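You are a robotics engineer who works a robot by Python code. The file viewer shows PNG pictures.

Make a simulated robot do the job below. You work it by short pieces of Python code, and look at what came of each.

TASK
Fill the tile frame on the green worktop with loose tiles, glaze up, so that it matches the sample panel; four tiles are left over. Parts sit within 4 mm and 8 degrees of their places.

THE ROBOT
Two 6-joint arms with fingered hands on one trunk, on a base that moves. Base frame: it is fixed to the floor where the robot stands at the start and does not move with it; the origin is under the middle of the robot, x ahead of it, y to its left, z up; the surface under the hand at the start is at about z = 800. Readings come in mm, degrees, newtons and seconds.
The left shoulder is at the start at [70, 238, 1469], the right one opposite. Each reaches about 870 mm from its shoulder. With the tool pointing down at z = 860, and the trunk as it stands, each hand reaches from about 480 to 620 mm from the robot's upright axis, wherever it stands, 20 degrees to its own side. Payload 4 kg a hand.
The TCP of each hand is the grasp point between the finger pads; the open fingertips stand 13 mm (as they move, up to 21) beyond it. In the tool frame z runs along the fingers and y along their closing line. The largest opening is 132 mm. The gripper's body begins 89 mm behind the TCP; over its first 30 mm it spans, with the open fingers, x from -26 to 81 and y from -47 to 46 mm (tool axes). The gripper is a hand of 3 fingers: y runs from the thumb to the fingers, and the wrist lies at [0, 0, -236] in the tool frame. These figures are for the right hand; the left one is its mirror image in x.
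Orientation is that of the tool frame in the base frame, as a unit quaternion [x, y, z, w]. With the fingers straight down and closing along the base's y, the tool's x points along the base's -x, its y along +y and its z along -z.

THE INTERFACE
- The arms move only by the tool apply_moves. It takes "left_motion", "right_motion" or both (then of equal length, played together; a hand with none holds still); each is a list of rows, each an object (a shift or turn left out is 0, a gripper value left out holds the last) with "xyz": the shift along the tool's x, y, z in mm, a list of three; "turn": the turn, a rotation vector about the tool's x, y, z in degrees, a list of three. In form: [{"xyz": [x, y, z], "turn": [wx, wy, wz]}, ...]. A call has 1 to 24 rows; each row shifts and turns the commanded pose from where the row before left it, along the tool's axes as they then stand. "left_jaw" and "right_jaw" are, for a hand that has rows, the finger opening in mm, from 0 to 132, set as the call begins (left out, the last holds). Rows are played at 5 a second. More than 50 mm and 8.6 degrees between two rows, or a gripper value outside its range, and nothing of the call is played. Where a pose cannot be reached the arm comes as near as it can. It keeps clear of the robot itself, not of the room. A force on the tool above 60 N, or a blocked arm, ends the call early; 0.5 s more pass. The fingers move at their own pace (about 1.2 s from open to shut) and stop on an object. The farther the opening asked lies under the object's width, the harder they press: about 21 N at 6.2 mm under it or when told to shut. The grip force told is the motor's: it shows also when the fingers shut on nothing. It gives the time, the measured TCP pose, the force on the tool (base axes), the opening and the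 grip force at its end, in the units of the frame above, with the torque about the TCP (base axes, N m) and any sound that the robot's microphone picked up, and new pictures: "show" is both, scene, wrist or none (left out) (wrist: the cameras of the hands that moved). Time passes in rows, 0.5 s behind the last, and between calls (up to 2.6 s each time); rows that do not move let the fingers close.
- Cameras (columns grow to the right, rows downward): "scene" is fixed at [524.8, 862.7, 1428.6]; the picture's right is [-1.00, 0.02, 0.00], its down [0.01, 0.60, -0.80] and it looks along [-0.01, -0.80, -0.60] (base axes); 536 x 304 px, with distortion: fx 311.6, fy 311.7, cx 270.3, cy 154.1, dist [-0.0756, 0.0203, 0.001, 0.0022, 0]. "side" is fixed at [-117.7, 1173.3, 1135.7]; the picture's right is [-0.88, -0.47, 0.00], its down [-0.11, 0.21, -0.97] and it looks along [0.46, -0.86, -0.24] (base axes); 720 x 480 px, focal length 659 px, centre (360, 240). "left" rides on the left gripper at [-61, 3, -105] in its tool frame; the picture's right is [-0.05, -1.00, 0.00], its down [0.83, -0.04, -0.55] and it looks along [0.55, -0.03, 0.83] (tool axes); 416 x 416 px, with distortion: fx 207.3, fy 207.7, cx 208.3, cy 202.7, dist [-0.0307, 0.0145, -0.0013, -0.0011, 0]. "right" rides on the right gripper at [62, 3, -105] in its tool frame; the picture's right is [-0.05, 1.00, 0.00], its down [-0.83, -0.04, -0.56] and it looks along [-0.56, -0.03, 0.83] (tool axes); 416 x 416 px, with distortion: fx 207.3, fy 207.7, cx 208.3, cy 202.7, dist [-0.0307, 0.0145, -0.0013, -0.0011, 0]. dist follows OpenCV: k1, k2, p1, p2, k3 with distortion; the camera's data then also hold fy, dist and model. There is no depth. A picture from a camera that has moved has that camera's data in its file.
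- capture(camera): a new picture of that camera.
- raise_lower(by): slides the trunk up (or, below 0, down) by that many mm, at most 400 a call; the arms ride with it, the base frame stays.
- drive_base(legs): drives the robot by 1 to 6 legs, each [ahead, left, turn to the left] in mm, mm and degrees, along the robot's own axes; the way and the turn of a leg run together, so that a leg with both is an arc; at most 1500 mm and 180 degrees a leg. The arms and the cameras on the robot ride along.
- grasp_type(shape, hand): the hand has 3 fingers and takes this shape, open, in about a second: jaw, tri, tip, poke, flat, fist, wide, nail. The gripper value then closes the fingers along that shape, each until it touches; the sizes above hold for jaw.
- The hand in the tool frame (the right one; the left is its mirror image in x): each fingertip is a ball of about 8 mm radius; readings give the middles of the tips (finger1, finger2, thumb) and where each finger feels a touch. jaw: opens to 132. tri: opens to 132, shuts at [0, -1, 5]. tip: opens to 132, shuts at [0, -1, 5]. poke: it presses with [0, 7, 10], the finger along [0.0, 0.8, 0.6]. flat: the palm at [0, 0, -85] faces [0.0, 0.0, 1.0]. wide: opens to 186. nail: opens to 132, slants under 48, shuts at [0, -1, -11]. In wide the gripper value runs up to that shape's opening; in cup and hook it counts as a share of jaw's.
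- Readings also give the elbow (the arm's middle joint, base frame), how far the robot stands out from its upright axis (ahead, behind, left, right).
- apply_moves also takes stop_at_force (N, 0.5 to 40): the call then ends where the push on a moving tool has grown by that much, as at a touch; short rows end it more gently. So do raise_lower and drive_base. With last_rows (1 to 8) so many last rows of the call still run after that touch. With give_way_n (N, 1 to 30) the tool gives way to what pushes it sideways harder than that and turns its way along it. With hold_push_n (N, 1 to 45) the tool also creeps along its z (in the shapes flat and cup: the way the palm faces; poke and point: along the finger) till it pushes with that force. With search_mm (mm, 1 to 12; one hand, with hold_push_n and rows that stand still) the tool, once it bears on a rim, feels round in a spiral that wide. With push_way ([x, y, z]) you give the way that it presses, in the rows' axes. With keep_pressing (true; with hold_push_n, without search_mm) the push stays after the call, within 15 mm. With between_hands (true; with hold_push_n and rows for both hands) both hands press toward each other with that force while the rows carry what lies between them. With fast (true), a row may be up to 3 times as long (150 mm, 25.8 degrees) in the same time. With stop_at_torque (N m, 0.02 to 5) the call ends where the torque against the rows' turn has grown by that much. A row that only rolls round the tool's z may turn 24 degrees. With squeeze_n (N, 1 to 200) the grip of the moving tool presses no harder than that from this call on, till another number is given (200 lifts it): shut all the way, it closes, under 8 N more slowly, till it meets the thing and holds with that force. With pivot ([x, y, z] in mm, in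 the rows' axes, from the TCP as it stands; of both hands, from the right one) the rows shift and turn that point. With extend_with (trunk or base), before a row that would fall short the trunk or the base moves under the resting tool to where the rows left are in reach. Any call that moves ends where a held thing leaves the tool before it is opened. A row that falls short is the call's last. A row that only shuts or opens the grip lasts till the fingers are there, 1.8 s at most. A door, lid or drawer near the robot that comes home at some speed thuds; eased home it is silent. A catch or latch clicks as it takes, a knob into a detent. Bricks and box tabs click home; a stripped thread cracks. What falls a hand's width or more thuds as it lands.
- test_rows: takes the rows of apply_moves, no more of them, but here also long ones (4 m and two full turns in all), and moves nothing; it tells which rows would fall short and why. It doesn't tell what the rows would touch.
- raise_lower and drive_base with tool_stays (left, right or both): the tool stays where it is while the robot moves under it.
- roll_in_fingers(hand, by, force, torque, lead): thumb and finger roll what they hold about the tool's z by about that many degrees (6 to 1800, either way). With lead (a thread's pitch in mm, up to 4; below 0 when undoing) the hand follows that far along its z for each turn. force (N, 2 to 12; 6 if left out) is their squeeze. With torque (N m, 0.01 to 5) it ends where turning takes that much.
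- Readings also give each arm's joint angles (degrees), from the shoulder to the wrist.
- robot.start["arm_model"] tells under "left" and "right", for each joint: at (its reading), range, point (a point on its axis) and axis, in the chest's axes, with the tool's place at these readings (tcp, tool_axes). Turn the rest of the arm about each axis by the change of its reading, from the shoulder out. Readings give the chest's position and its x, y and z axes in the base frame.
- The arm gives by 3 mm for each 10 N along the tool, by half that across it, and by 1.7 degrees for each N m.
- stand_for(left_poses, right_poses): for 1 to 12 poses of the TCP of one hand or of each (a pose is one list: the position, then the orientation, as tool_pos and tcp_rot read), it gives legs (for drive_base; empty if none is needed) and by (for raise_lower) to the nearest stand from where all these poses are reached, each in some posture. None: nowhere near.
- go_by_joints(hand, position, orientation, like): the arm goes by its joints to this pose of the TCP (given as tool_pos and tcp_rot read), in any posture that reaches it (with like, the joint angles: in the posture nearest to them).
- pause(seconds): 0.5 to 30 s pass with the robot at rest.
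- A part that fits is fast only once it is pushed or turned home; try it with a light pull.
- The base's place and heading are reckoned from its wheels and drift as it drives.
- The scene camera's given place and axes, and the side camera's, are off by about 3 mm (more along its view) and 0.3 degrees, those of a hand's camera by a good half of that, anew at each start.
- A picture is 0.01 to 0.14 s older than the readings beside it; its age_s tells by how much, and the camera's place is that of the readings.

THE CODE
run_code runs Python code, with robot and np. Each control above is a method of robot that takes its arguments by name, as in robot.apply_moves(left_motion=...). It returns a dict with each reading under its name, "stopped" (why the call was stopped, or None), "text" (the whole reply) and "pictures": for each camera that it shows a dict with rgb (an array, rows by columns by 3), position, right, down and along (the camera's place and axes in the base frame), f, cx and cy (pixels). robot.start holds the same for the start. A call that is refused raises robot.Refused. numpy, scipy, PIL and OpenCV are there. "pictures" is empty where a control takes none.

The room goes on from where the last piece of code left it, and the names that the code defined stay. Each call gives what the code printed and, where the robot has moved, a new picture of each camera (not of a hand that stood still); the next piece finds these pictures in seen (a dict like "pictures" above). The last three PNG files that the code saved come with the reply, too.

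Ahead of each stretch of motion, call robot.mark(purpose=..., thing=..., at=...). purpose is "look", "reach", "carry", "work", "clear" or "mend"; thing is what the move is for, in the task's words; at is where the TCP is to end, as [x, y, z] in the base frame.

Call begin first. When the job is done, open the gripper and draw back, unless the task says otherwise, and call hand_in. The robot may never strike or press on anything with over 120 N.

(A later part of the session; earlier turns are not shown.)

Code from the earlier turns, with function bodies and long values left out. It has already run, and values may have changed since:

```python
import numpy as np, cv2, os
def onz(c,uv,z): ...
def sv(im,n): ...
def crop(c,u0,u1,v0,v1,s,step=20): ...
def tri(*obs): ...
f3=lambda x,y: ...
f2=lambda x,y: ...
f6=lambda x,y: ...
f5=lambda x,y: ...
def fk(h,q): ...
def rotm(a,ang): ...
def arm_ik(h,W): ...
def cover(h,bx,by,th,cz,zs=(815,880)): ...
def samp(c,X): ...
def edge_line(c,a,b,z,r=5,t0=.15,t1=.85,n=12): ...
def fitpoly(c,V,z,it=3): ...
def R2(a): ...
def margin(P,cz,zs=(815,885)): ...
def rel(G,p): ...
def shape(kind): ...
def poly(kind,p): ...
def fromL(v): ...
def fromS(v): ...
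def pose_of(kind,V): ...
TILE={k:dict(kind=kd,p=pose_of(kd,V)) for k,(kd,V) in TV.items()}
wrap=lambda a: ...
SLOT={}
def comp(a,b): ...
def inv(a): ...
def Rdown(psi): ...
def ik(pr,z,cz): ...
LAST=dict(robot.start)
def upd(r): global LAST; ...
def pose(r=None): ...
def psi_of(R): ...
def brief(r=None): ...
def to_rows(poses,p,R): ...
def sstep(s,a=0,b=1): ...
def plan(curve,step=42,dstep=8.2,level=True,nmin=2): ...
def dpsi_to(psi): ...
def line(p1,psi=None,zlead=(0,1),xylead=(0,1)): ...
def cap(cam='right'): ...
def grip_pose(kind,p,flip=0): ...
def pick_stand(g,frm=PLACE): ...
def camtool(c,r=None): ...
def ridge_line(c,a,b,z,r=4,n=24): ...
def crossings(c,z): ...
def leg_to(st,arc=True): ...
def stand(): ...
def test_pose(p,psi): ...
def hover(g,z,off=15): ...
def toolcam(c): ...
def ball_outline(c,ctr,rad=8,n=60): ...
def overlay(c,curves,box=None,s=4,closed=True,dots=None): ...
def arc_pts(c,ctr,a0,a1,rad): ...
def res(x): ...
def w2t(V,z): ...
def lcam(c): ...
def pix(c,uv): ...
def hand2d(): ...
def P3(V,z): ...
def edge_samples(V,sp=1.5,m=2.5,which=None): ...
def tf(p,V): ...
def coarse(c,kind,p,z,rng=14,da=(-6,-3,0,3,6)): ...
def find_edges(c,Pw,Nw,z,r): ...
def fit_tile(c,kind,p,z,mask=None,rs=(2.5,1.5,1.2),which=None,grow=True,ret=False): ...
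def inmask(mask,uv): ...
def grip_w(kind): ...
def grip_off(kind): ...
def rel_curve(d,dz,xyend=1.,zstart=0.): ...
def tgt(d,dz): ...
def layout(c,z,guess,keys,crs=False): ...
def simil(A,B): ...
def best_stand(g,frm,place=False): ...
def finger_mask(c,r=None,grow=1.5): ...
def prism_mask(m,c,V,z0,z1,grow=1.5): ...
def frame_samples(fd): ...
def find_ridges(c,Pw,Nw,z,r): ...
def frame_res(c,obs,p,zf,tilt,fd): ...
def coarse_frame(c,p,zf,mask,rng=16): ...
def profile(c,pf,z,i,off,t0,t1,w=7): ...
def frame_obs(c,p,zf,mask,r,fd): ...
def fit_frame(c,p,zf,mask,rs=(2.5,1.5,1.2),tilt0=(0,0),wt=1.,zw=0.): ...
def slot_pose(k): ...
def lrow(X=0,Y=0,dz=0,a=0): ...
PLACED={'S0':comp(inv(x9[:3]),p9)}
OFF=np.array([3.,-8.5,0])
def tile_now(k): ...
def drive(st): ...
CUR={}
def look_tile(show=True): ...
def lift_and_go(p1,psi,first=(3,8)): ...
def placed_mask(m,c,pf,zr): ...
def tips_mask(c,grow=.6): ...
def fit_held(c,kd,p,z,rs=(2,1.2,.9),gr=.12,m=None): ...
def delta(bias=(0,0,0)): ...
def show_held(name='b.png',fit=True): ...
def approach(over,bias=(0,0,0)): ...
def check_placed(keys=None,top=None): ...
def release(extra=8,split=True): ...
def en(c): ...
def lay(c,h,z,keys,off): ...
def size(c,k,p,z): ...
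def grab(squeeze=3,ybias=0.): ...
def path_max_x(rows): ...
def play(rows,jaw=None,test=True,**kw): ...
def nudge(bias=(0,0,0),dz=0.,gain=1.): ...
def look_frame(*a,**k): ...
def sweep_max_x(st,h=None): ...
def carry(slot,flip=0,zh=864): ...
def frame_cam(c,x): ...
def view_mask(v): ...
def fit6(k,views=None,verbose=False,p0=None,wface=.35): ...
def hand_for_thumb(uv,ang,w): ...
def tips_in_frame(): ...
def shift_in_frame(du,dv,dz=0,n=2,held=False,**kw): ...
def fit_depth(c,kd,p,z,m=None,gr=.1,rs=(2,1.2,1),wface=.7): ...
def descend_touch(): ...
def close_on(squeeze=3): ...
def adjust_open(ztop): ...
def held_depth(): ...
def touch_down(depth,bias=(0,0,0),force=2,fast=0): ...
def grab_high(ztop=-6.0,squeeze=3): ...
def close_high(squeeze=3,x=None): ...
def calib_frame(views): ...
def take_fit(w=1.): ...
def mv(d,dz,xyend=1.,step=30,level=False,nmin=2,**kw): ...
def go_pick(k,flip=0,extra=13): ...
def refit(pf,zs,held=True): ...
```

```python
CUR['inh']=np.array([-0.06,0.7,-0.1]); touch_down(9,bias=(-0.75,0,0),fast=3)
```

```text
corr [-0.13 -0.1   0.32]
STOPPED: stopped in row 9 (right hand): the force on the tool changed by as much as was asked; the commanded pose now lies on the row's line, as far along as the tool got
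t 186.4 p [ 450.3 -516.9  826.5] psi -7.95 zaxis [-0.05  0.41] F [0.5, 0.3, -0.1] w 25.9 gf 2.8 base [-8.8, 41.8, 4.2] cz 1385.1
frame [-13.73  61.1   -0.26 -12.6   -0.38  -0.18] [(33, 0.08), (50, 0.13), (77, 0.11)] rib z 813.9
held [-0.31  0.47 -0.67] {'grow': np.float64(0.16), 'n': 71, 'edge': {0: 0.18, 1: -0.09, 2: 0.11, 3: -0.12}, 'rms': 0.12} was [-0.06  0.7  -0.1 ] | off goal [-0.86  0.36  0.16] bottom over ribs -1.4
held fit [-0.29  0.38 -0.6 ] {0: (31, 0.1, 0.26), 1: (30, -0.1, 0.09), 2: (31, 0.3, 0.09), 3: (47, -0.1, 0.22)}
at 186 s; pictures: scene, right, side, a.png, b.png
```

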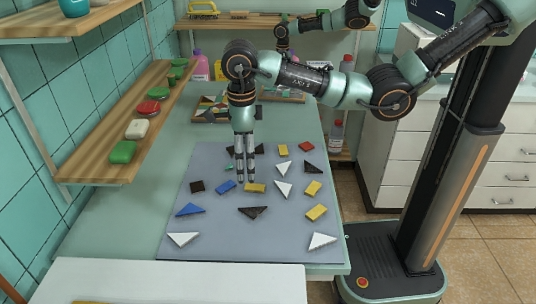

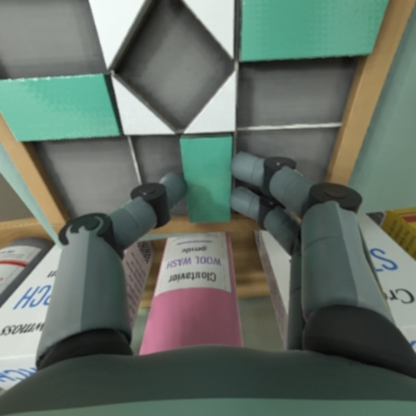

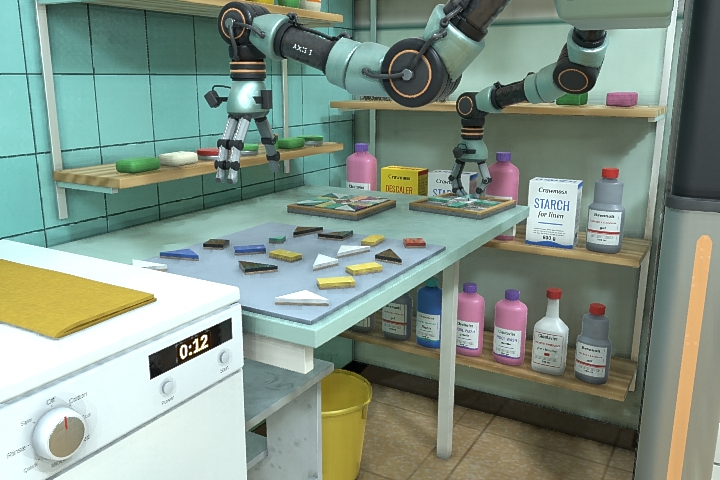

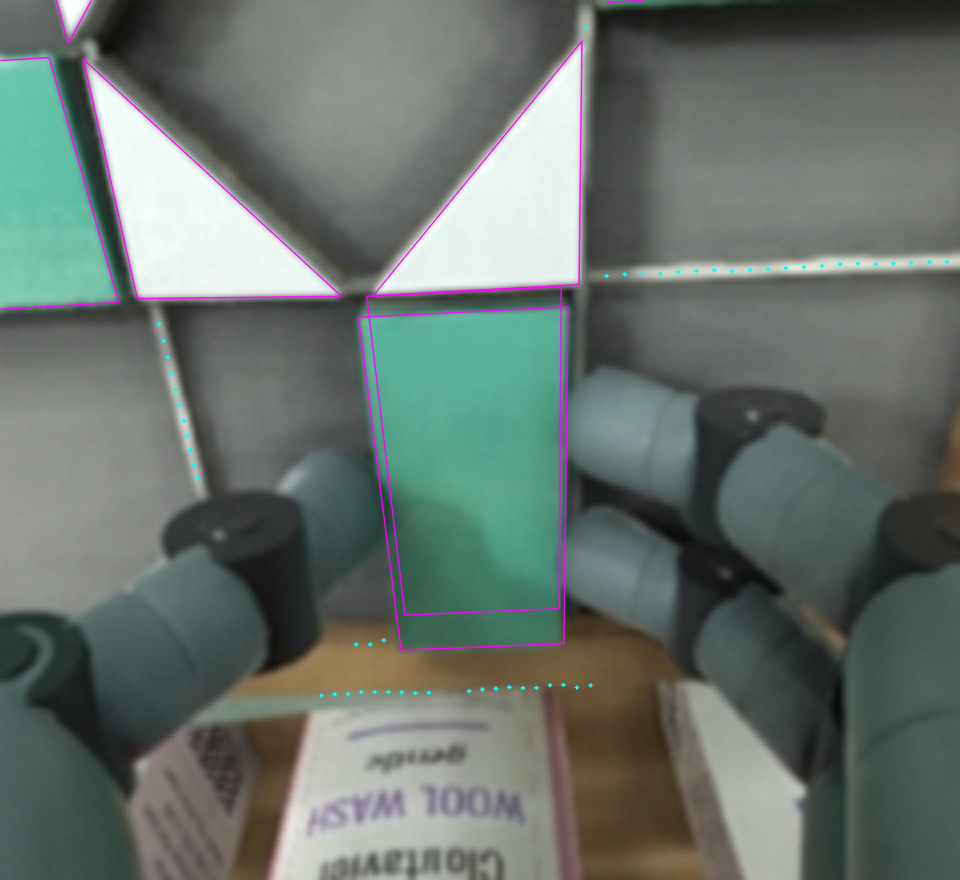

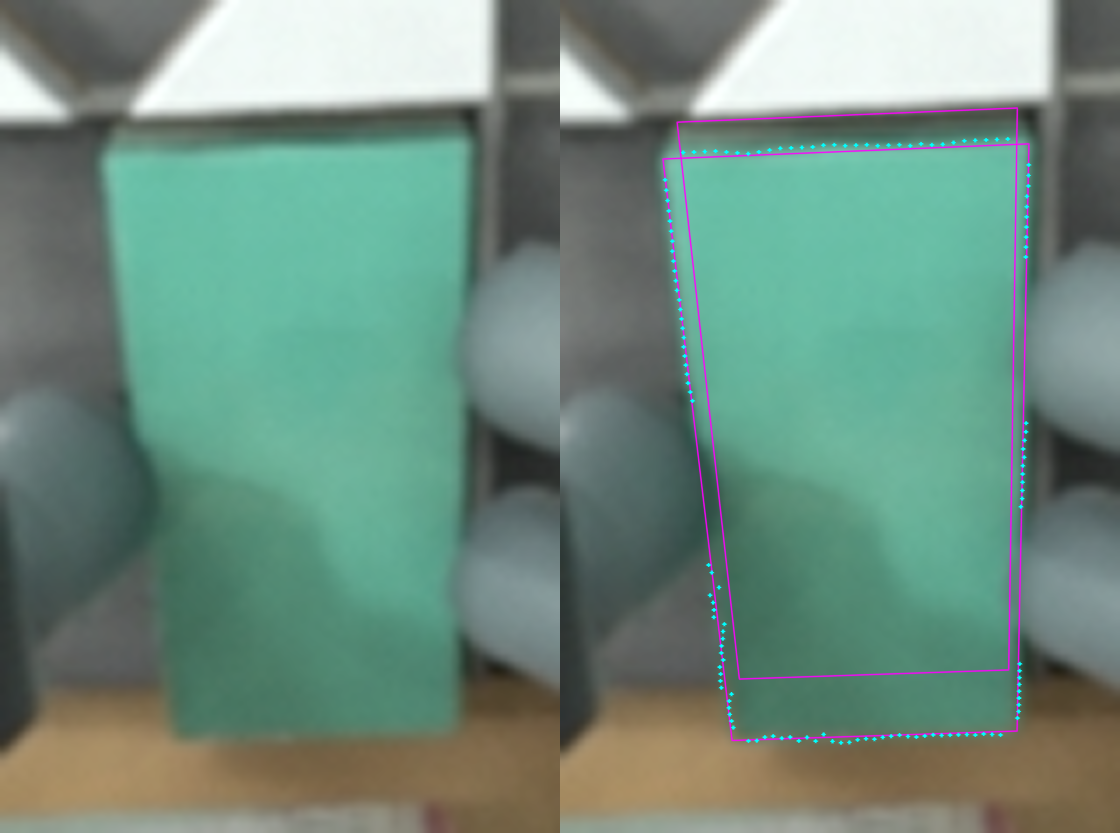

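```python
take_fit(); nudge(bias=(0.6,0,0),dz=0.1,gain=1.25)
```

```text
corr [ 2.12 -0.11  0.47]
t 187.0 p [ 450.5 -518.4  828.3] psi -7.38 zaxis [0.28 0.55] F [-0.8, 2.5, -0.1] w 25.9 gf 2.6 base [-8.8, 41.8, 4.2] cz 1385.1
frame [-14.79  61.84  -0.76 -12.65  -0.47   0.13] [(35, 0.09), (50, 0.12), (80, 0.1)] rib z 815.7
held [-0.39  0.76 -0.65] {'grow': np.float64(0.12), 'n': 71, 'edge': {0: 0.33, 1: -0.09, 2: 0.09, 3: -0.09}, 'rms': 0.13} was [-0.3   0.43 -0.63] | off goal [ 0.5  -0.51  0.12] bottom over ribs -1.3
held fit [-0.41  0.59 -0.72] {0: (31, 0.12, 0.24), 1: (29, -0.1, 0.11), 2: (31, 0.28, 0.07), 3: (48, -0.1, 0.26)}
at 187 s; pictures: scene, side, a.png, b.png
```

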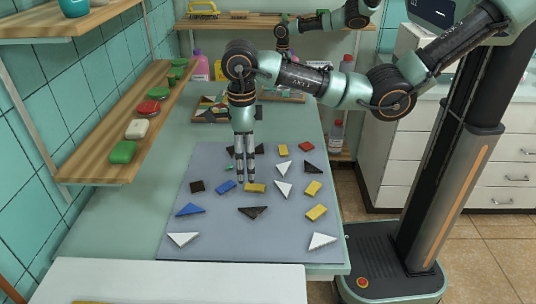

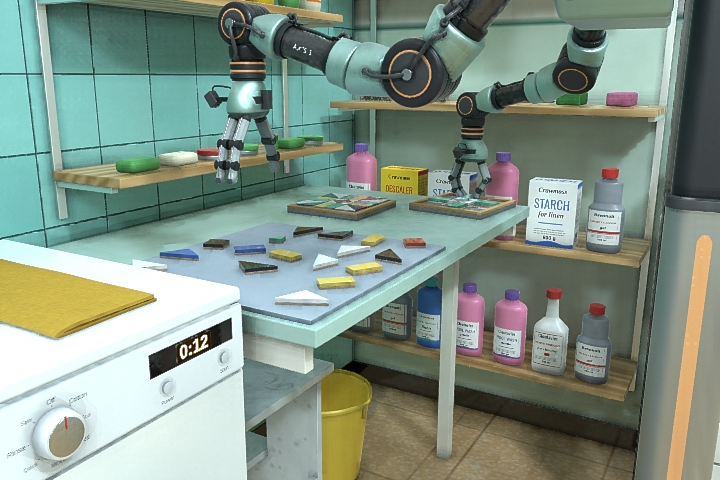

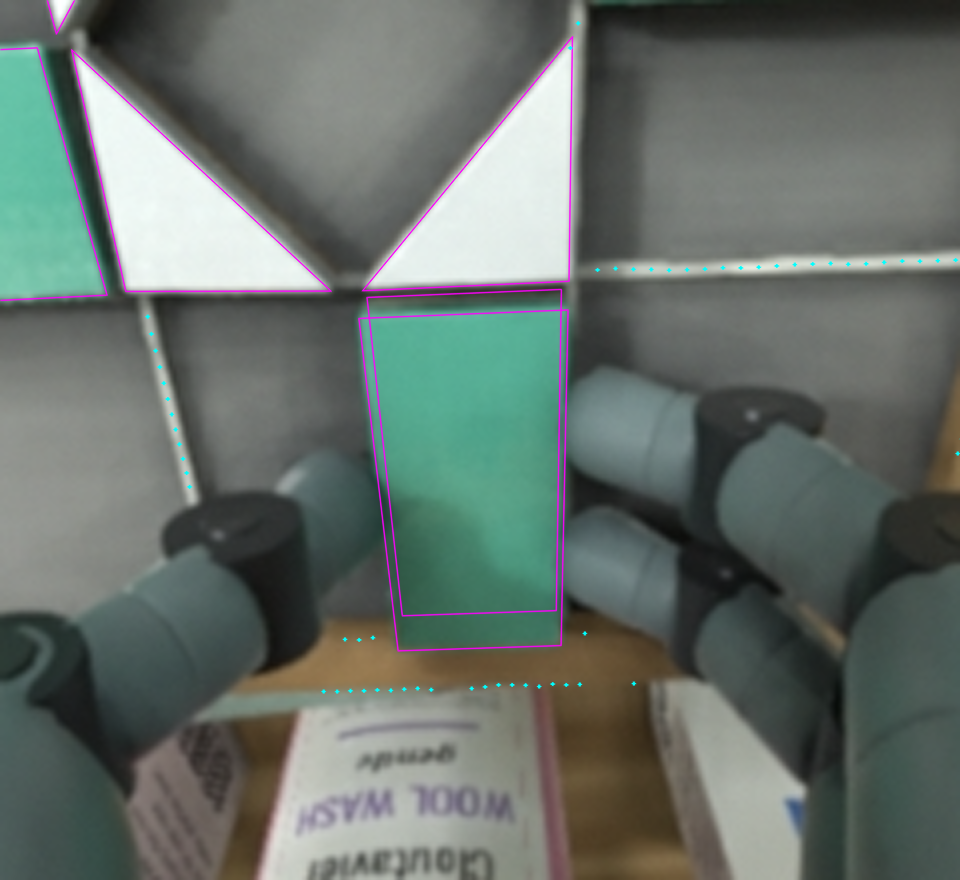

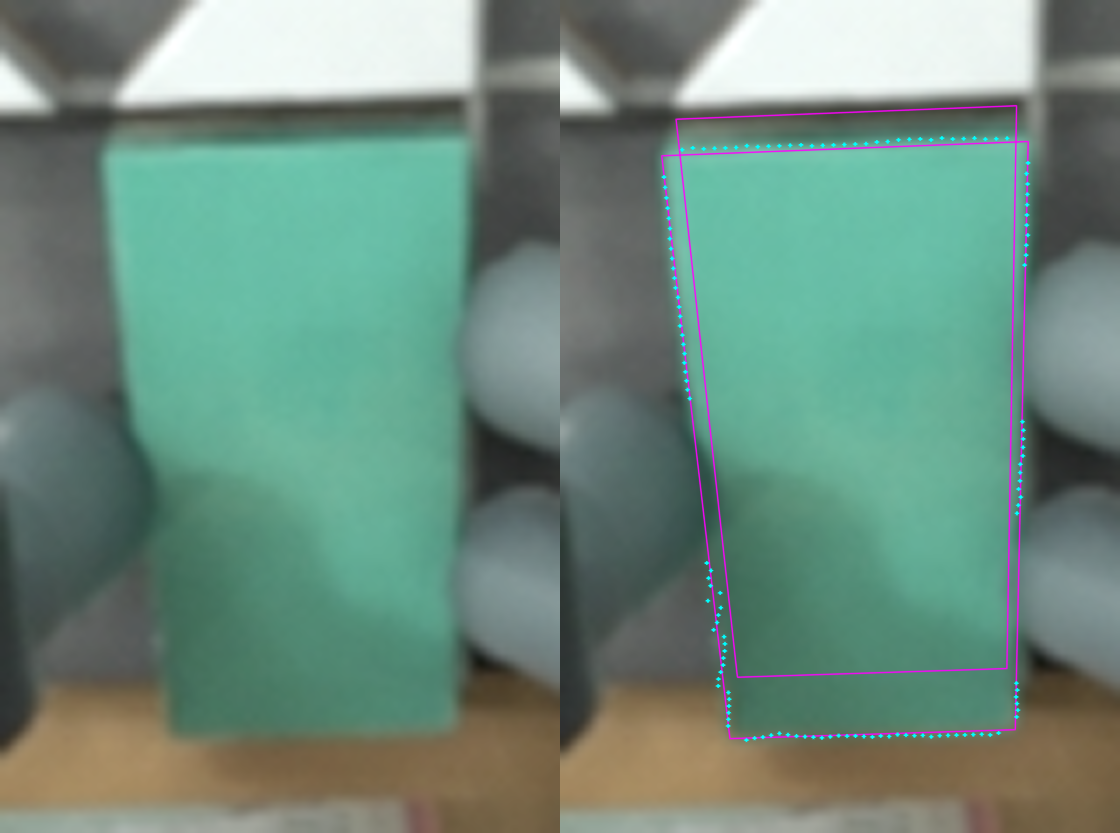

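```python
import warnings; warnings.filterwarnings('ignore')
take_fit(); release(extra=11,split=False)
for k in PLACED: fit6(k)
```

```text
t 189.0 p [ 449.5 -530.7  864.9] psi -7.54 zaxis [0.36 0.46] F [-0.3, -0.7, 0.0] w 35.6 gf 0.1 base [-8.8, 41.8, 4.2] cz 1385.1
frame [-15.62  74.23  -0.8  -49.99  -0.35   0.25] [(42, 0.05), (81, 0.08), (109, 0.12)] rib z 814.9
S0 [19.01 19.83 45.09] off [-0.89 -0.07  0.09] {'grow': np.float64(-0.0), 'n': 17, 'edge': {0: 0.0, 2: 0.0}, 'rms': 0.0}
S1 [-20.13  18.26 134.97] off [-0.23 -1.64 -0.03] {'grow': np.float64(-0.0), 'n': 22, 'edge': {1: -0.0, 2: -0.0}, 'rms': 0.0}
S3 [ 20.41 -20.3  -45.05] off [ 0.51 -0.4  -0.05] {'grow': np.float64(0.23), 'n': 53, 'edge': {0: 0.02, 1: -0.01, 2: -0.01}, 'rms': 0.01}
S2 [ -19.68  -19.66 -137.23] off [ 0.22  0.24 -2.23] {'grow': np.float64(0.23), 'n': 53, 'edge': {0: -0.01, 1: 0.0, 2: -0.0}, 'rms': 0.0}
G2 [-60.21 -14.93 -89.55] off [ 0.49 -0.13  0.45] {'grow': np.float64(0.2), 'n': 102, 'edge': {0: 0.18, 1: -0.09, 2: 0.11, 3: -0.1}, 'rms': 0.11}
G0 [ 59.88  15.24 -89.8 ] off [-0.82  0.44  0.2 ] {'grow': np.float64(0.18), 'n': 49, 'edge': {0: -0.0, 1: 0.0, 2: 0.01}, 'rms': 0.08}
G1 [-15.15  60.55   0.05] off [-0.35 -0.15  0.05] {'grow': np.float64(0.0), 'n': 0, 'edge': {}, 'rms': nan}
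G3 [ 15.15 -61.37   0.13] off [ 0.35 -0.67  0.13] {'grow': np.float64(0.23), 'n': 98, 'edge': {0: 0.14, 1: -0.09, 2: 0.29, 3: -0.09}, 'rms': 0.11}
S0 pose [18.84 20.43 45.1 ] dz -0.4 tilt [-0.2 -0.5] grow 0.19 corners [(28, 2, -0.3), (28, 29, -0.5), (1, 29, -0.5)] views 35
S1 pose [-20.28  18.53 135.11] dz -0.3 tilt [ 0.3 -0.2] grow 0.22 corners [(-2, 28, -0.2), (-29, 28, -0.4), (-29, 0, -0.3)] views 35
S3 pose [ 20.29 -20.36 -45.06] dz -0.5 tilt [ 0.4 -0.7] grow 0.24 corners [(2, -29, -0.5), (29, -29, -0.3), (29, -2, -0.7)] views 26
S2 pose [ -19.78  -19.62 -137.1 ] dz -0.3 tilt [-0.1  0. ] grow 0.24 corners [(-28, -1, -0.3), (-29, -28, -0.3), (-2, -29, -0.4)] views 32
G2 pose [-60.33 -14.92 -89.63] dz -0.5 tilt [-0.1 -0.3] grow 0.26 corners [(-89, -1, -0.5), (-89, -29, -0.3), (-32, -29, -0.5), (-32, -1, -0.6)] views 21
G0 pose [ 60.31  15.61 -89.91] dz -0.8 tilt [-1.2 -0.1] grow 0.75 corners [(32, 29, -0.3), (32, 2, -0.2), (89, 2, -1.3), (89, 30, -1.4)] views 6
G1 pose [-15.68  60.42   0.04] dz -0.2 tilt [ 0.6 -0.2] grow 0.56 corners [(-30, 32, -0.2), (-2, 32, 0.1), (-2, 89, -0.1), (-30, 89, -0.4)] views 1
G3 pose [ 15.09 -61.08   0.35] dz -1.1 tilt [-0.5 -3.2] grow 0.20 corners [(1, -90, 0.6), (29, -89, 0.4), (29, -33, -2.8), (1, -33, -2.5)] views 1
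at 189 s; pictures: scene, right, side, a.png
```

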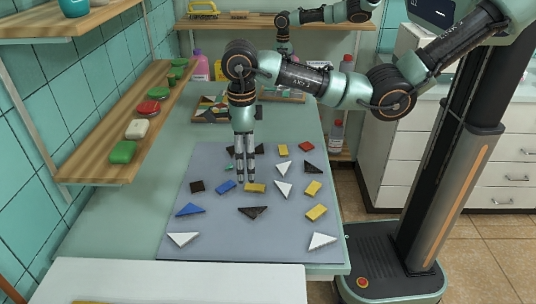

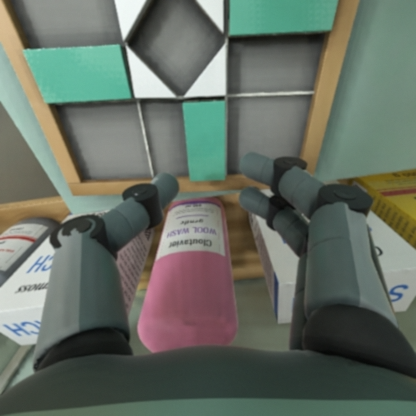

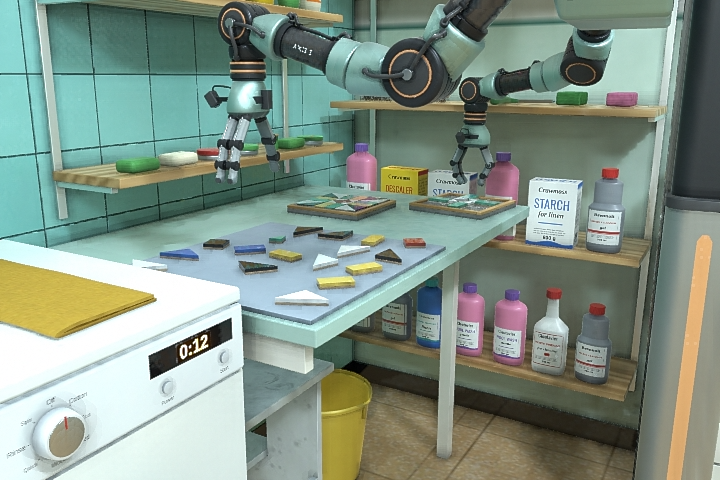

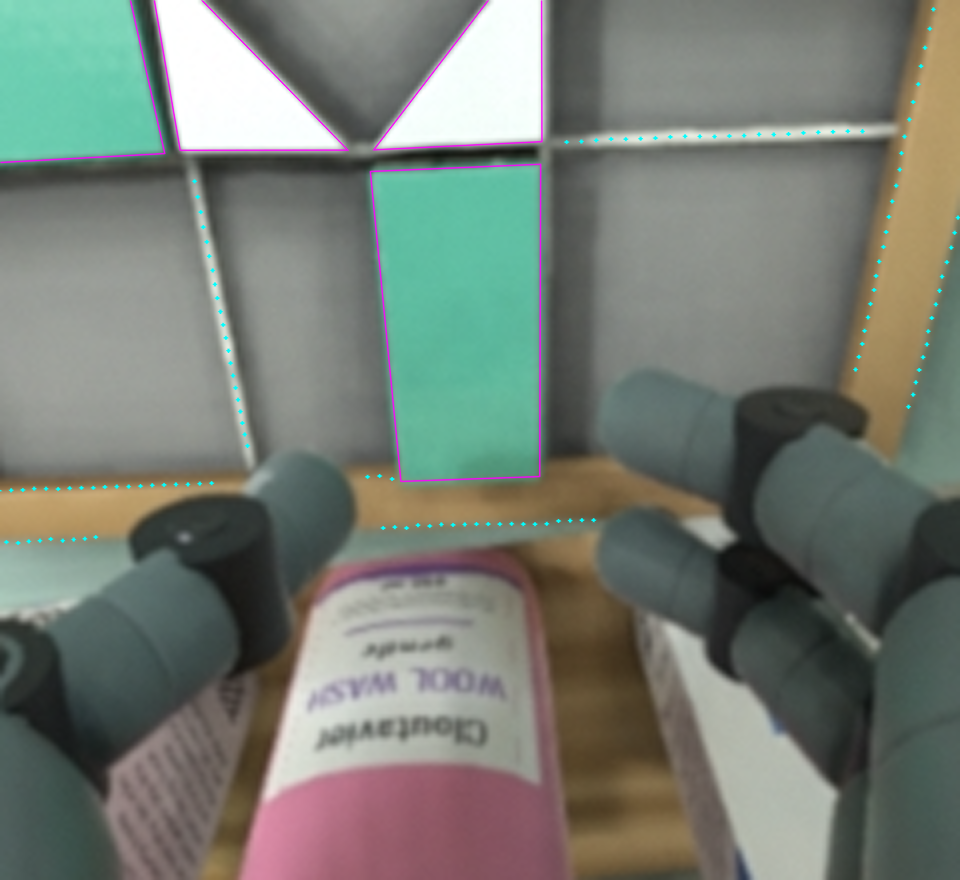

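```python
print(shape('big'), grip_w('big'), grip_pose('big',np.array([0,0,0.])), grip_w('sq'), grip_pose('sq',np.array([0,0,0.])))
print(OFF, {k:v for k,v in SLOT.items() if k[0] in 'KWR'})
```

```text
[[-13.24646703 -39.7394011 ]
 [ 26.49293407   0.        ]
 [-13.24646703  39.7394011 ]] 31.03940110268397 [2.27323352 0.         0.        ] 40.0 [0. 0. 0.]
[-5.03986067  1.81634239  0.        ] {'K0': ('big', array([ 50.41666667,  70.58333333, 135.        ])), 'W0': ('big', array([ 70.58333333,  50.41666667, -45.        ])), 'K1': ('big', array([ -70.58333333,   50.41666667, -135.        ])), 'W1': ('big', array([-50.41666667,  70.58333333,  45.        ])), 'K2': ('big', array([-50.41666667, -70.58333333, -45.        ])), 'W2': ('big', array([-70.58333333, -50.41666667, 135.        ])), 'K3': ('big', array([ 70.58333333, -50.41666667,  45.        ])), 'W3': ('big', array([  50.41666667,  -70.58333333, -135.        ])), 'R': ('sq', array([ 0.,  0., 45.]))}
at 189 s; pictures: none, as the robot has not moved
```

```python
for i in range(4):
    SLOT[f'K{i}']=('big',np.r_[R2(90*i)@np.array([50.83,70.57]),wrap(135+90*i)])
    SLOT[f'W{i}']=('big',np.r_[R2(90*i)@np.array([70.47,50.93]),wrap(-45+90*i)])
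PLACED['G3']=np.array([15.15,-61.3,0.1])
go_pick('k1',0)
```

```text
stand [-2.5 80.  16. ] grip [547.2  15.6 140.1]
t 195.5 p [553.5  24.3 864.4] psi 140.21 zaxis [-0.21 -0.1 ] F [-0.6, -0.1, -0.3] w 43.3 gf 0.2 base [-10.0, 80.3, 15.5] cz 1386.1
hover miss [-1.4 -0.5  1.4]
tile [-1.99  9.89  0.52] expected [-3.  10.7 -0.2] {'grow': np.float64(-0.09), 'n': 112, 'edge': {0: -0.0, 1: 0.01, 2: 0.01}, 'rms': 0.11}
at 196 s; pictures: scene, right, left, side, a.png
```

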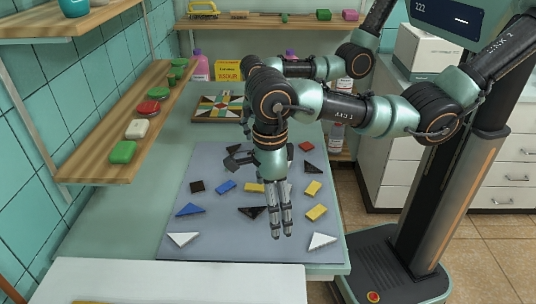

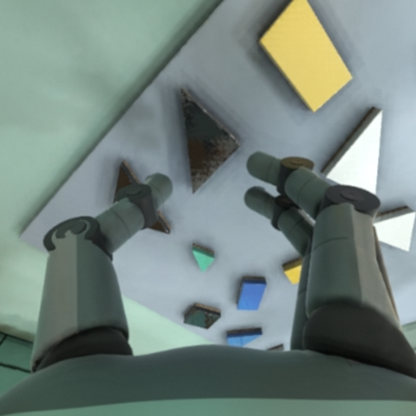

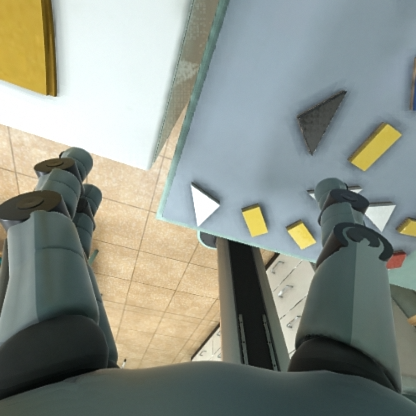

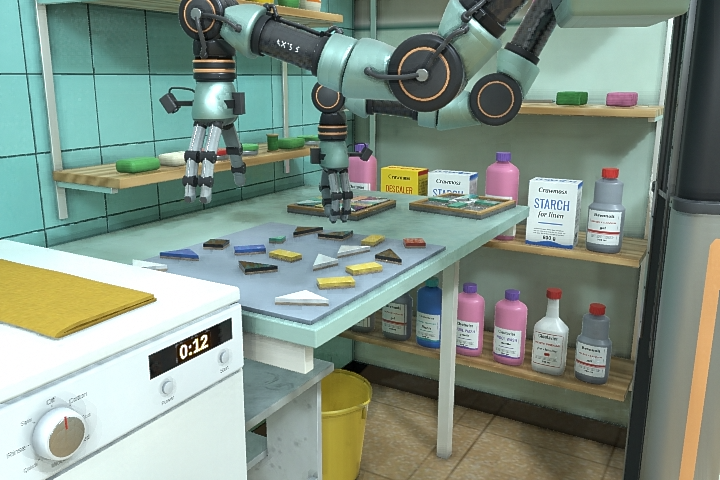

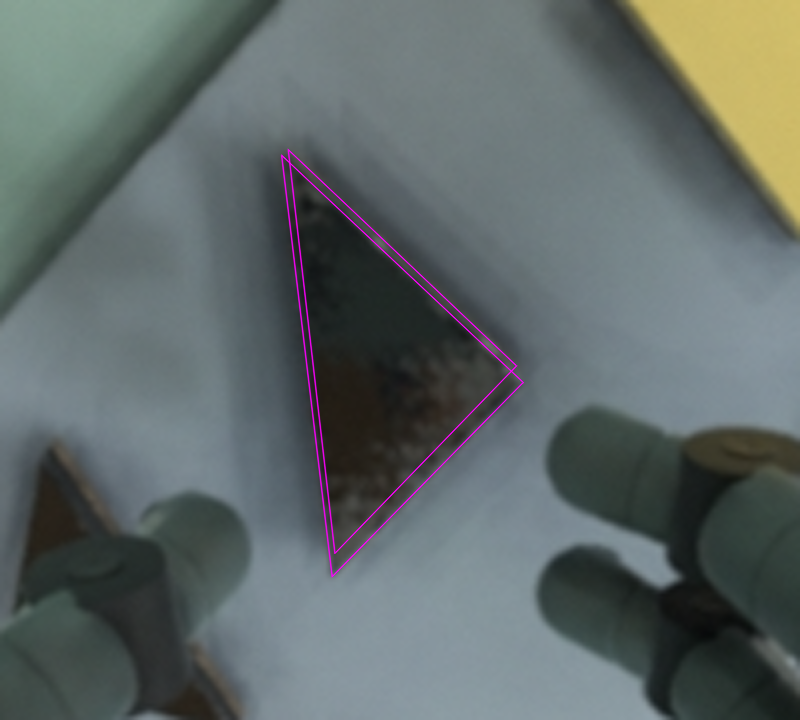

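```python
c=CUR['c_hover']; print(CUR['z'])
for gr in (-.1,0,.1): print(gr,fit_depth(c,'big',CUR['pl'],CUR['z'],gr=gr))
for k in ['y1','w1']:
    kd=TILE[k]['kind']; p0=comp(inv(hand2d()),tile_now(k)); p=coarse(c,kd,p0,CUR['z']); p,info=fit_tile(c,kd,p,CUR['z'],mask=finger_mask(c)); print(k,p,info,fit_depth(c,kd,p,CUR['z']))
sub=c['rgb'][80:200,170:250].astype(float); sv(cv2.resize(np.clip((sub/140)**.7*255,0,255).astype(np.uint8),None,fx=8,fy=8,interpolation=cv2.INTER_CUBIC),'b.png')
```

```text
-45.10000000000002
-0.1 (array([ -1.97639876,   9.89269826,   0.49407398, -45.08341953]), {0: (53, 0.01), 1: (46, -0.01), 2: (72, 0.0)})
0 (array([ -1.98641541,   9.58531015,   0.53953923, -46.00444296]), {0: (53, 0.0), 1: (46, -0.01), 2: (72, -0.01)})
0.1 (array([ -2.01255539,   9.31574567,   0.53317375, -46.80603166]), {0: (53, 0.0), 1: (46, -0.0), 2: (72, -0.02)})
y1 [63.79222263 61.39990686 44.58886466] {'grow': np.float64(0.13), 'n': 94, 'edge': {0: 0.72, 1: -0.01, 2: 0.21, 3: -0.01}, 'rms': 0.11} (array([ 63.86546362,  61.01283798,  44.50639481, -44.40225359]), {0: (24, 0.09), 1: (47, -0.02), 2: (19, 0.66), 3: (53, -0.11)})
w1 [ 120.63095945   -7.736857   -162.11759346] {'grow': np.float64(-1.14), 'n': 97, 'edge': {0: 0.01, 1: 0.02, 2: -0.0}, 'rms': 0.08} (array([ 129.93600866,  -13.35967936, -162.09840934,  -57.397256  ]), {0: (53, 0.0), 1: (21, -0.0), 2: (76, -0.01)})
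at 196 s; pictures: b.png
```

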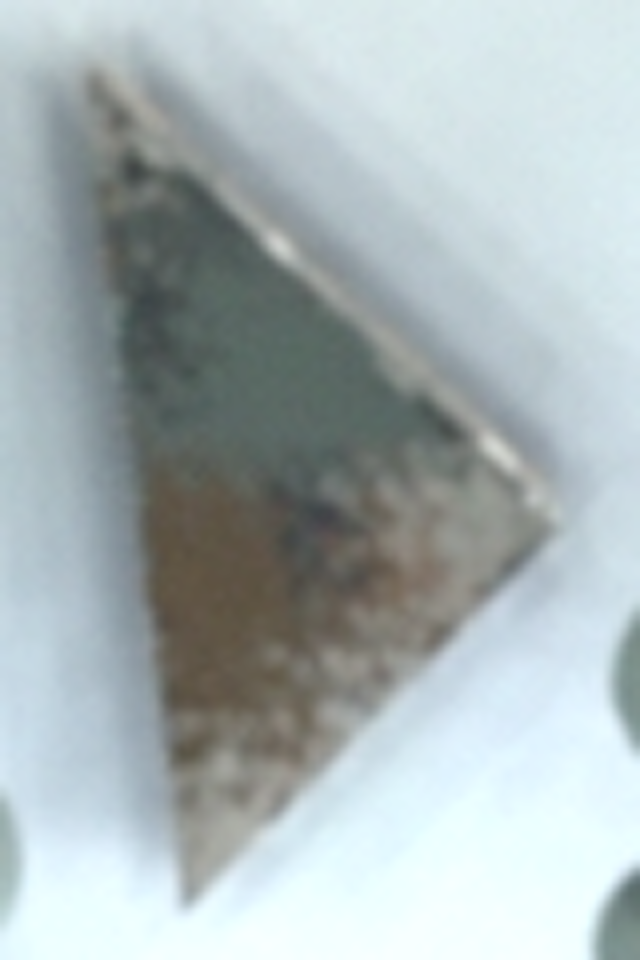

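```python
_fd,_fh=fit_depth,fit_held
def GR(): return -.1 if CUR['k'][0]=='k' else .1
def fit_depth(c,kd,p,z,gr=None,**k): return _fd(c,kd,p,z,gr=GR() if gr is None else gr,**k)
def fit_held(c,kd,p,z,gr=None,**k): return _fh(c,kd,p,z,gr=GR() if gr is None else gr,**k)
def bright(c,box,s=6,g=.7):
    sub=c['rgb'][box[2]:box[3],box[0]:box[1]].astype(float); top=np.percentile(sub,98)
    return cv2.resize(np.clip((sub/top)**g*255,0,255).astype(np.uint8),None,fx=s,fy=s,interpolation=cv2.INTER_CUBIC)
grab_high(-4.0); sv(bright(CUR['c_open'],(150,280,110,250)),'b.png')
```

```text
hover depth -45.1 -45.1
t 196.9 p [547.4  17.5 821.9] psi 140.31 zaxis [-0.26  0.01] F [-1.2, -1.1, 5.6] w 44.1 gf 0.1 base [-10.1, 80.2, 15.5] cz 1384.9
open [-2.14  0.75  0.16 -4.54] {0: (53, -0.0), 1: (46, 0.02), 2: (68, -0.01)}
at 197 s; pictures: scene, right, side, c.png, b.png
```

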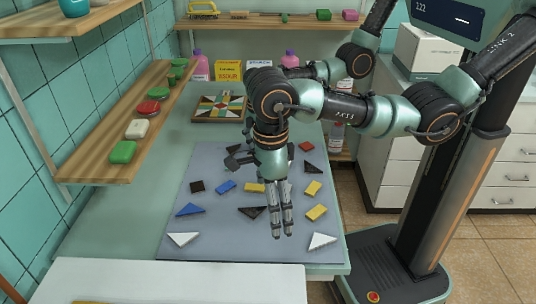

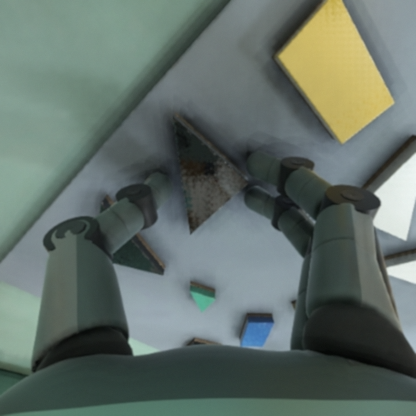

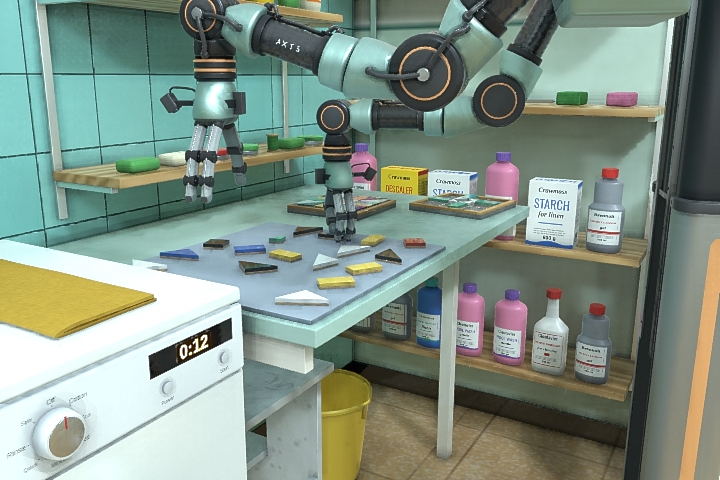

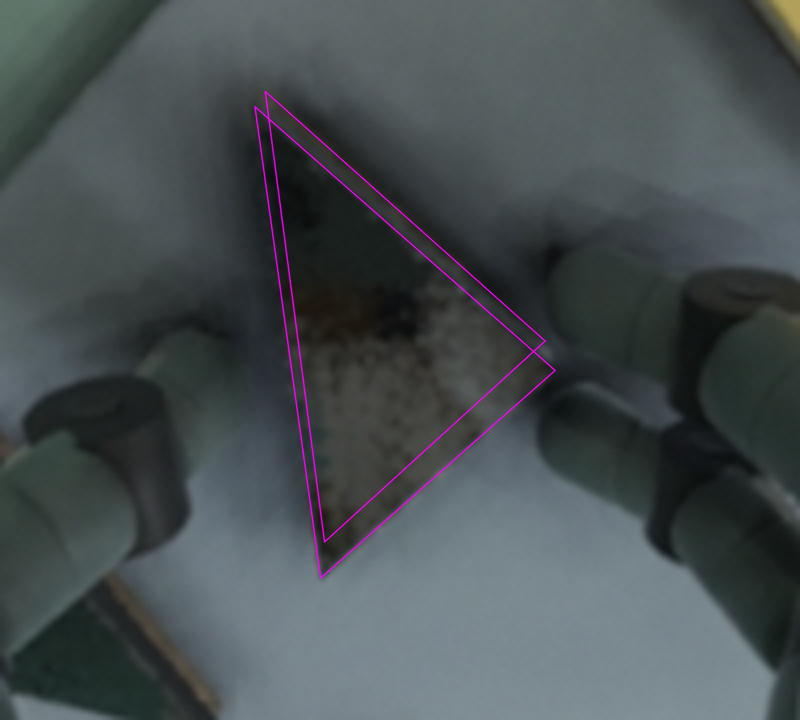

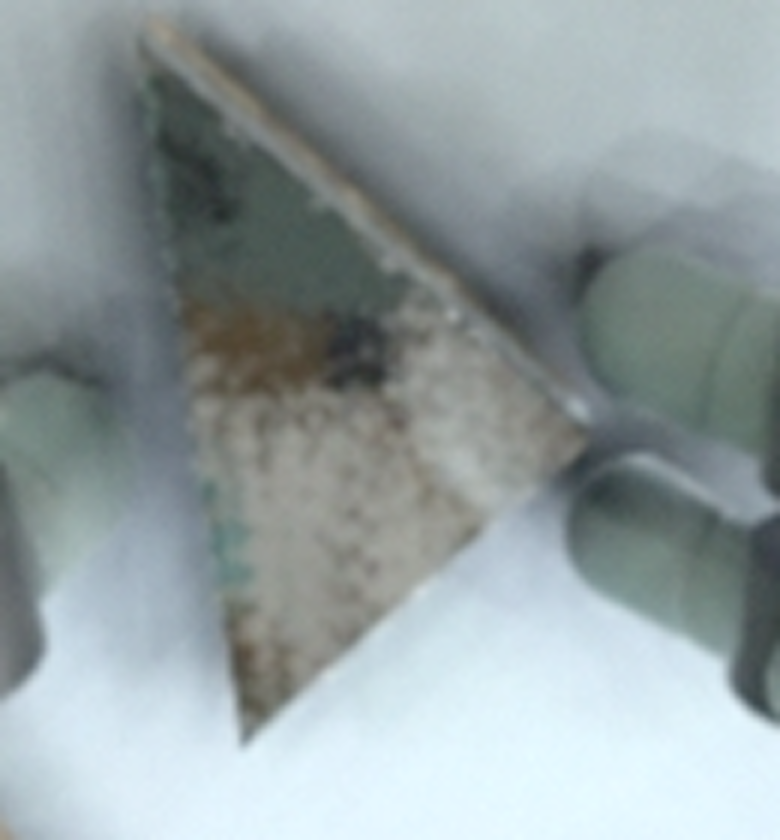

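```python
c=CUR['c_open']
p0=comp(inv(hand2d()),tile_now('y1')); p=coarse(c,'rect',p0,-3); print(_fd(c,'rect',p,-3,rs=(2.5,1.5,1)))
print(fit_tile(c,'big',CUR['x_open'][:3],-3.0,mask=finger_mask(c,grow=.5),rs=(1.5,1,1)))
for gr in (-.1,-.2,-.3,-.4): print(gr,fit_depth(c,'big',CUR['x_open'][:3],-3,gr=gr))
print(LAST['right_fingertips'],LAST.get('right_touch'))
```

```text
(array([63.92073228, 52.23413342, 44.5320201 , -3.81290124]), {0: (24, 0.09), 1: (48, -0.1), 2: (20, 0.4), 3: (53, -0.11)})
(array([-2.11668525,  1.56793853,  0.15895404]), {'grow': np.float64(-0.33), 'n': 111, 'edge': {0: 0.01, 1: 0.02, 2: -0.0}, 'rms': 0.12})
-0.1 (array([-2.13715033,  0.7359529 ,  0.15978414, -4.55498466]), {0: (53, -0.0), 1: (46, 0.02), 2: (68, 0.0)})
-0.2 (array([-2.11472371,  1.12358317,  0.13961337, -3.82418236]), {0: (53, -0.01), 1: (46, 0.01), 2: (66, 0.0)})
-0.3 (array([-2.11107679,  1.52221661,  0.16058527, -3.11379427]), {0: (53, 0.01), 1: (48, 0.0), 2: (65, -0.0)})
-0.4 (array([-2.1022519 ,  1.87296217,  0.16743032, -2.47931149]), {0: (53, 0.01), 1: (48, 0.01), 2: (65, 0.02)})
[[11.8, 30.4, 5.3], [-12.4, 29.9, 5.4], [0.0, -31.0, 2.9]] [[10.5, 30.3, 15.4], [-12.9, 29.7, 14.4], [-1.1, -34.9, 14.3]]
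at 197 s; pictures: none, as the robot has not moved
```

```python
def GR(): return -.22 if CUR['k'][0]=='k' else .1
def close_at(p,dz,zin,squeeze=3):
    kd=CUR['kd']; d=grip_pose(kd,p); assert abs(dz)<3.5 and np.hypot(*d[:2])<5,(d,dz)
    r=play([lrow(d[0],d[1],dz,d[2])]+[lrow()]*3,jaw=0,squeeze_n=squeeze,test=False); brief(); print(r['right_fingertips'],r.get('right_touch'),r.get('right_mean force'))
    c=lcam(cap()); p,_,_=fit_held(c,kd,comp(inv(d),p),zin,rs=(3,2)); x2,info=fit_depth(c,kd,p,zin,m=tips_mask(c)); print('shut',x2.round(2),info)
    CUR.update(c_shut=c,inh=x2[:3].copy(),zin=x2[3],c=c); show_held()
close_at(np.array([-2.11,1.25,.15]),2.1,-4.1)
```

```text
t 198.1 p [547.8  17.3 822.9] psi 140.82 zaxis [-0.41 -0.2 ] F [0.2, -0.9, 0.4] w 29.2 gf 3.3 base [-10.0, 80.3, 15.5] cz 1386.1
[[11.6, 21.7, 4.5], [-11.9, 21.9, 5.0], [-0.1, -23.8, 4.3]] [[7.8, 18.8, 7.9], [-9.0, 17.4, 7.7], [-0.2, -17.3, 4.8]] [0.43, -0.56, 1.24]
shut [-2.29  0.63 -0.4  -3.35] {0: (38, 0.01), 1: (31, -0.02), 2: (60, 0.0)}
held fit [-2.32  0.64 -0.34] {0: (49, -0.0, 0.17), 1: (42, 0.07, 0.11), 2: (75, 0.02, 0.34)}
at 198 s; pictures: scene, right, side, b.png
```

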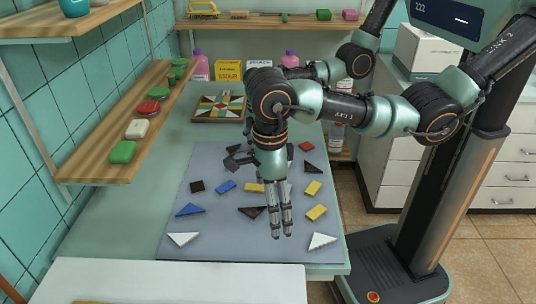

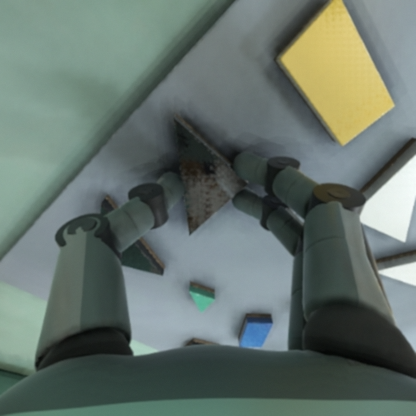

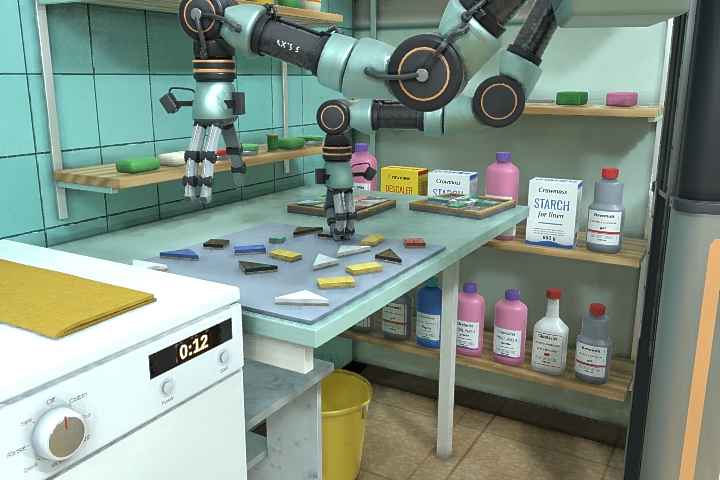

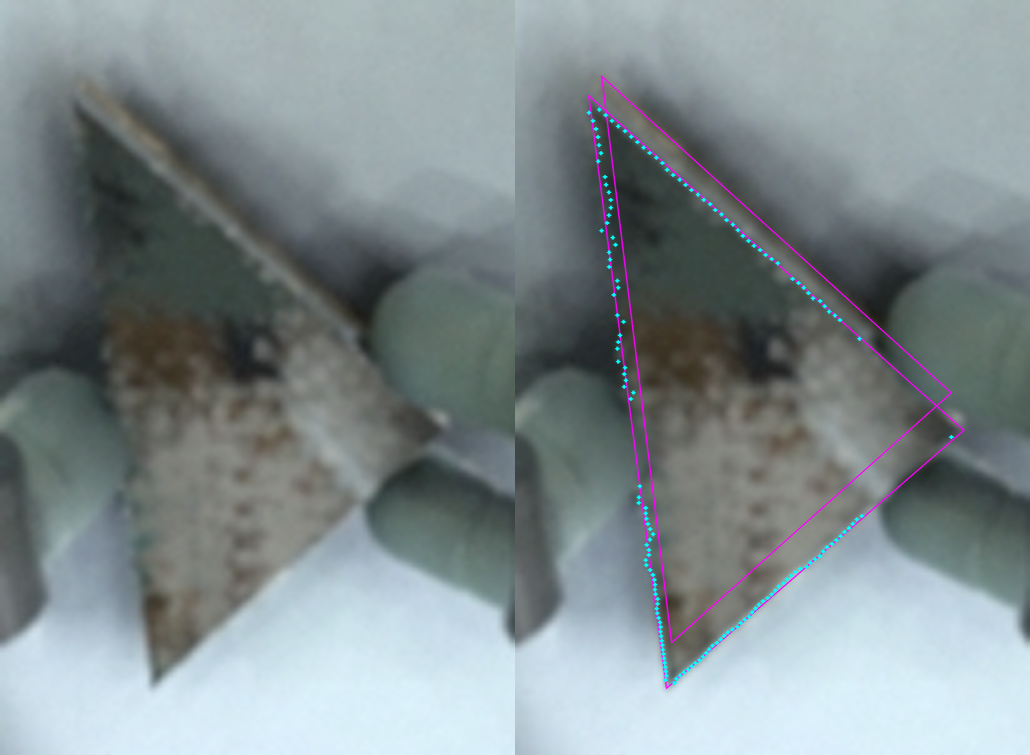

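```python
CUR['zin']=-3.5; carry('K0',0)
```

```text
stand [-2.6 81.6 10. ] goal [ 503.4 -390.4  127.1] arm first True
t 201.7 p [ 554.4 -332.4  864.7] psi 132.45 zaxis [0.32 0.12] F [0.2, -1.0, 0.2] w 27.5 gf 3.5 base [-10.0, 80.2, 15.5] cz 1385.3
[[6.7, 17.4, 5.4], [-7.2, 17.2, 4.9], [0.3, -16.2, 4.4]]
t 203.1 p [ 512.8 -380.7  863.9] psi 126.94 zaxis [0.29 0.22] F [0.5, 0.1, -1.1] w 27.5 gf 2.6 base [-6.3, 84.7, 10.0] cz 1384.8
coarse shift [ 4.  1. -1.]
frame [ -15.49   99.89 -135.54  -48.91    0.38    0.46] [(44, 0.07), (31, 0.1), (73, 0.09)] rib z 815.0
held [-2.35  0.95 -0.12] {'grow': np.float64(-0.24), 'n': 87, 'edge': {0: -0.01, 1: 0.0, 2: -0.0}, 'rms': 0.09} was [-2.29  0.63 -0.4 ] | off goal [9.28 9.52 0.14] bottom over ribs 35.4
held fit [-2.33  1.01 -0.11] {0: (50, -0.0, 0.14), 1: (47, -0.01, 0.1), 2: (74, 0.0, 0.1)}
at 203 s; pictures: scene, right, left, side, a.png, b.png
```

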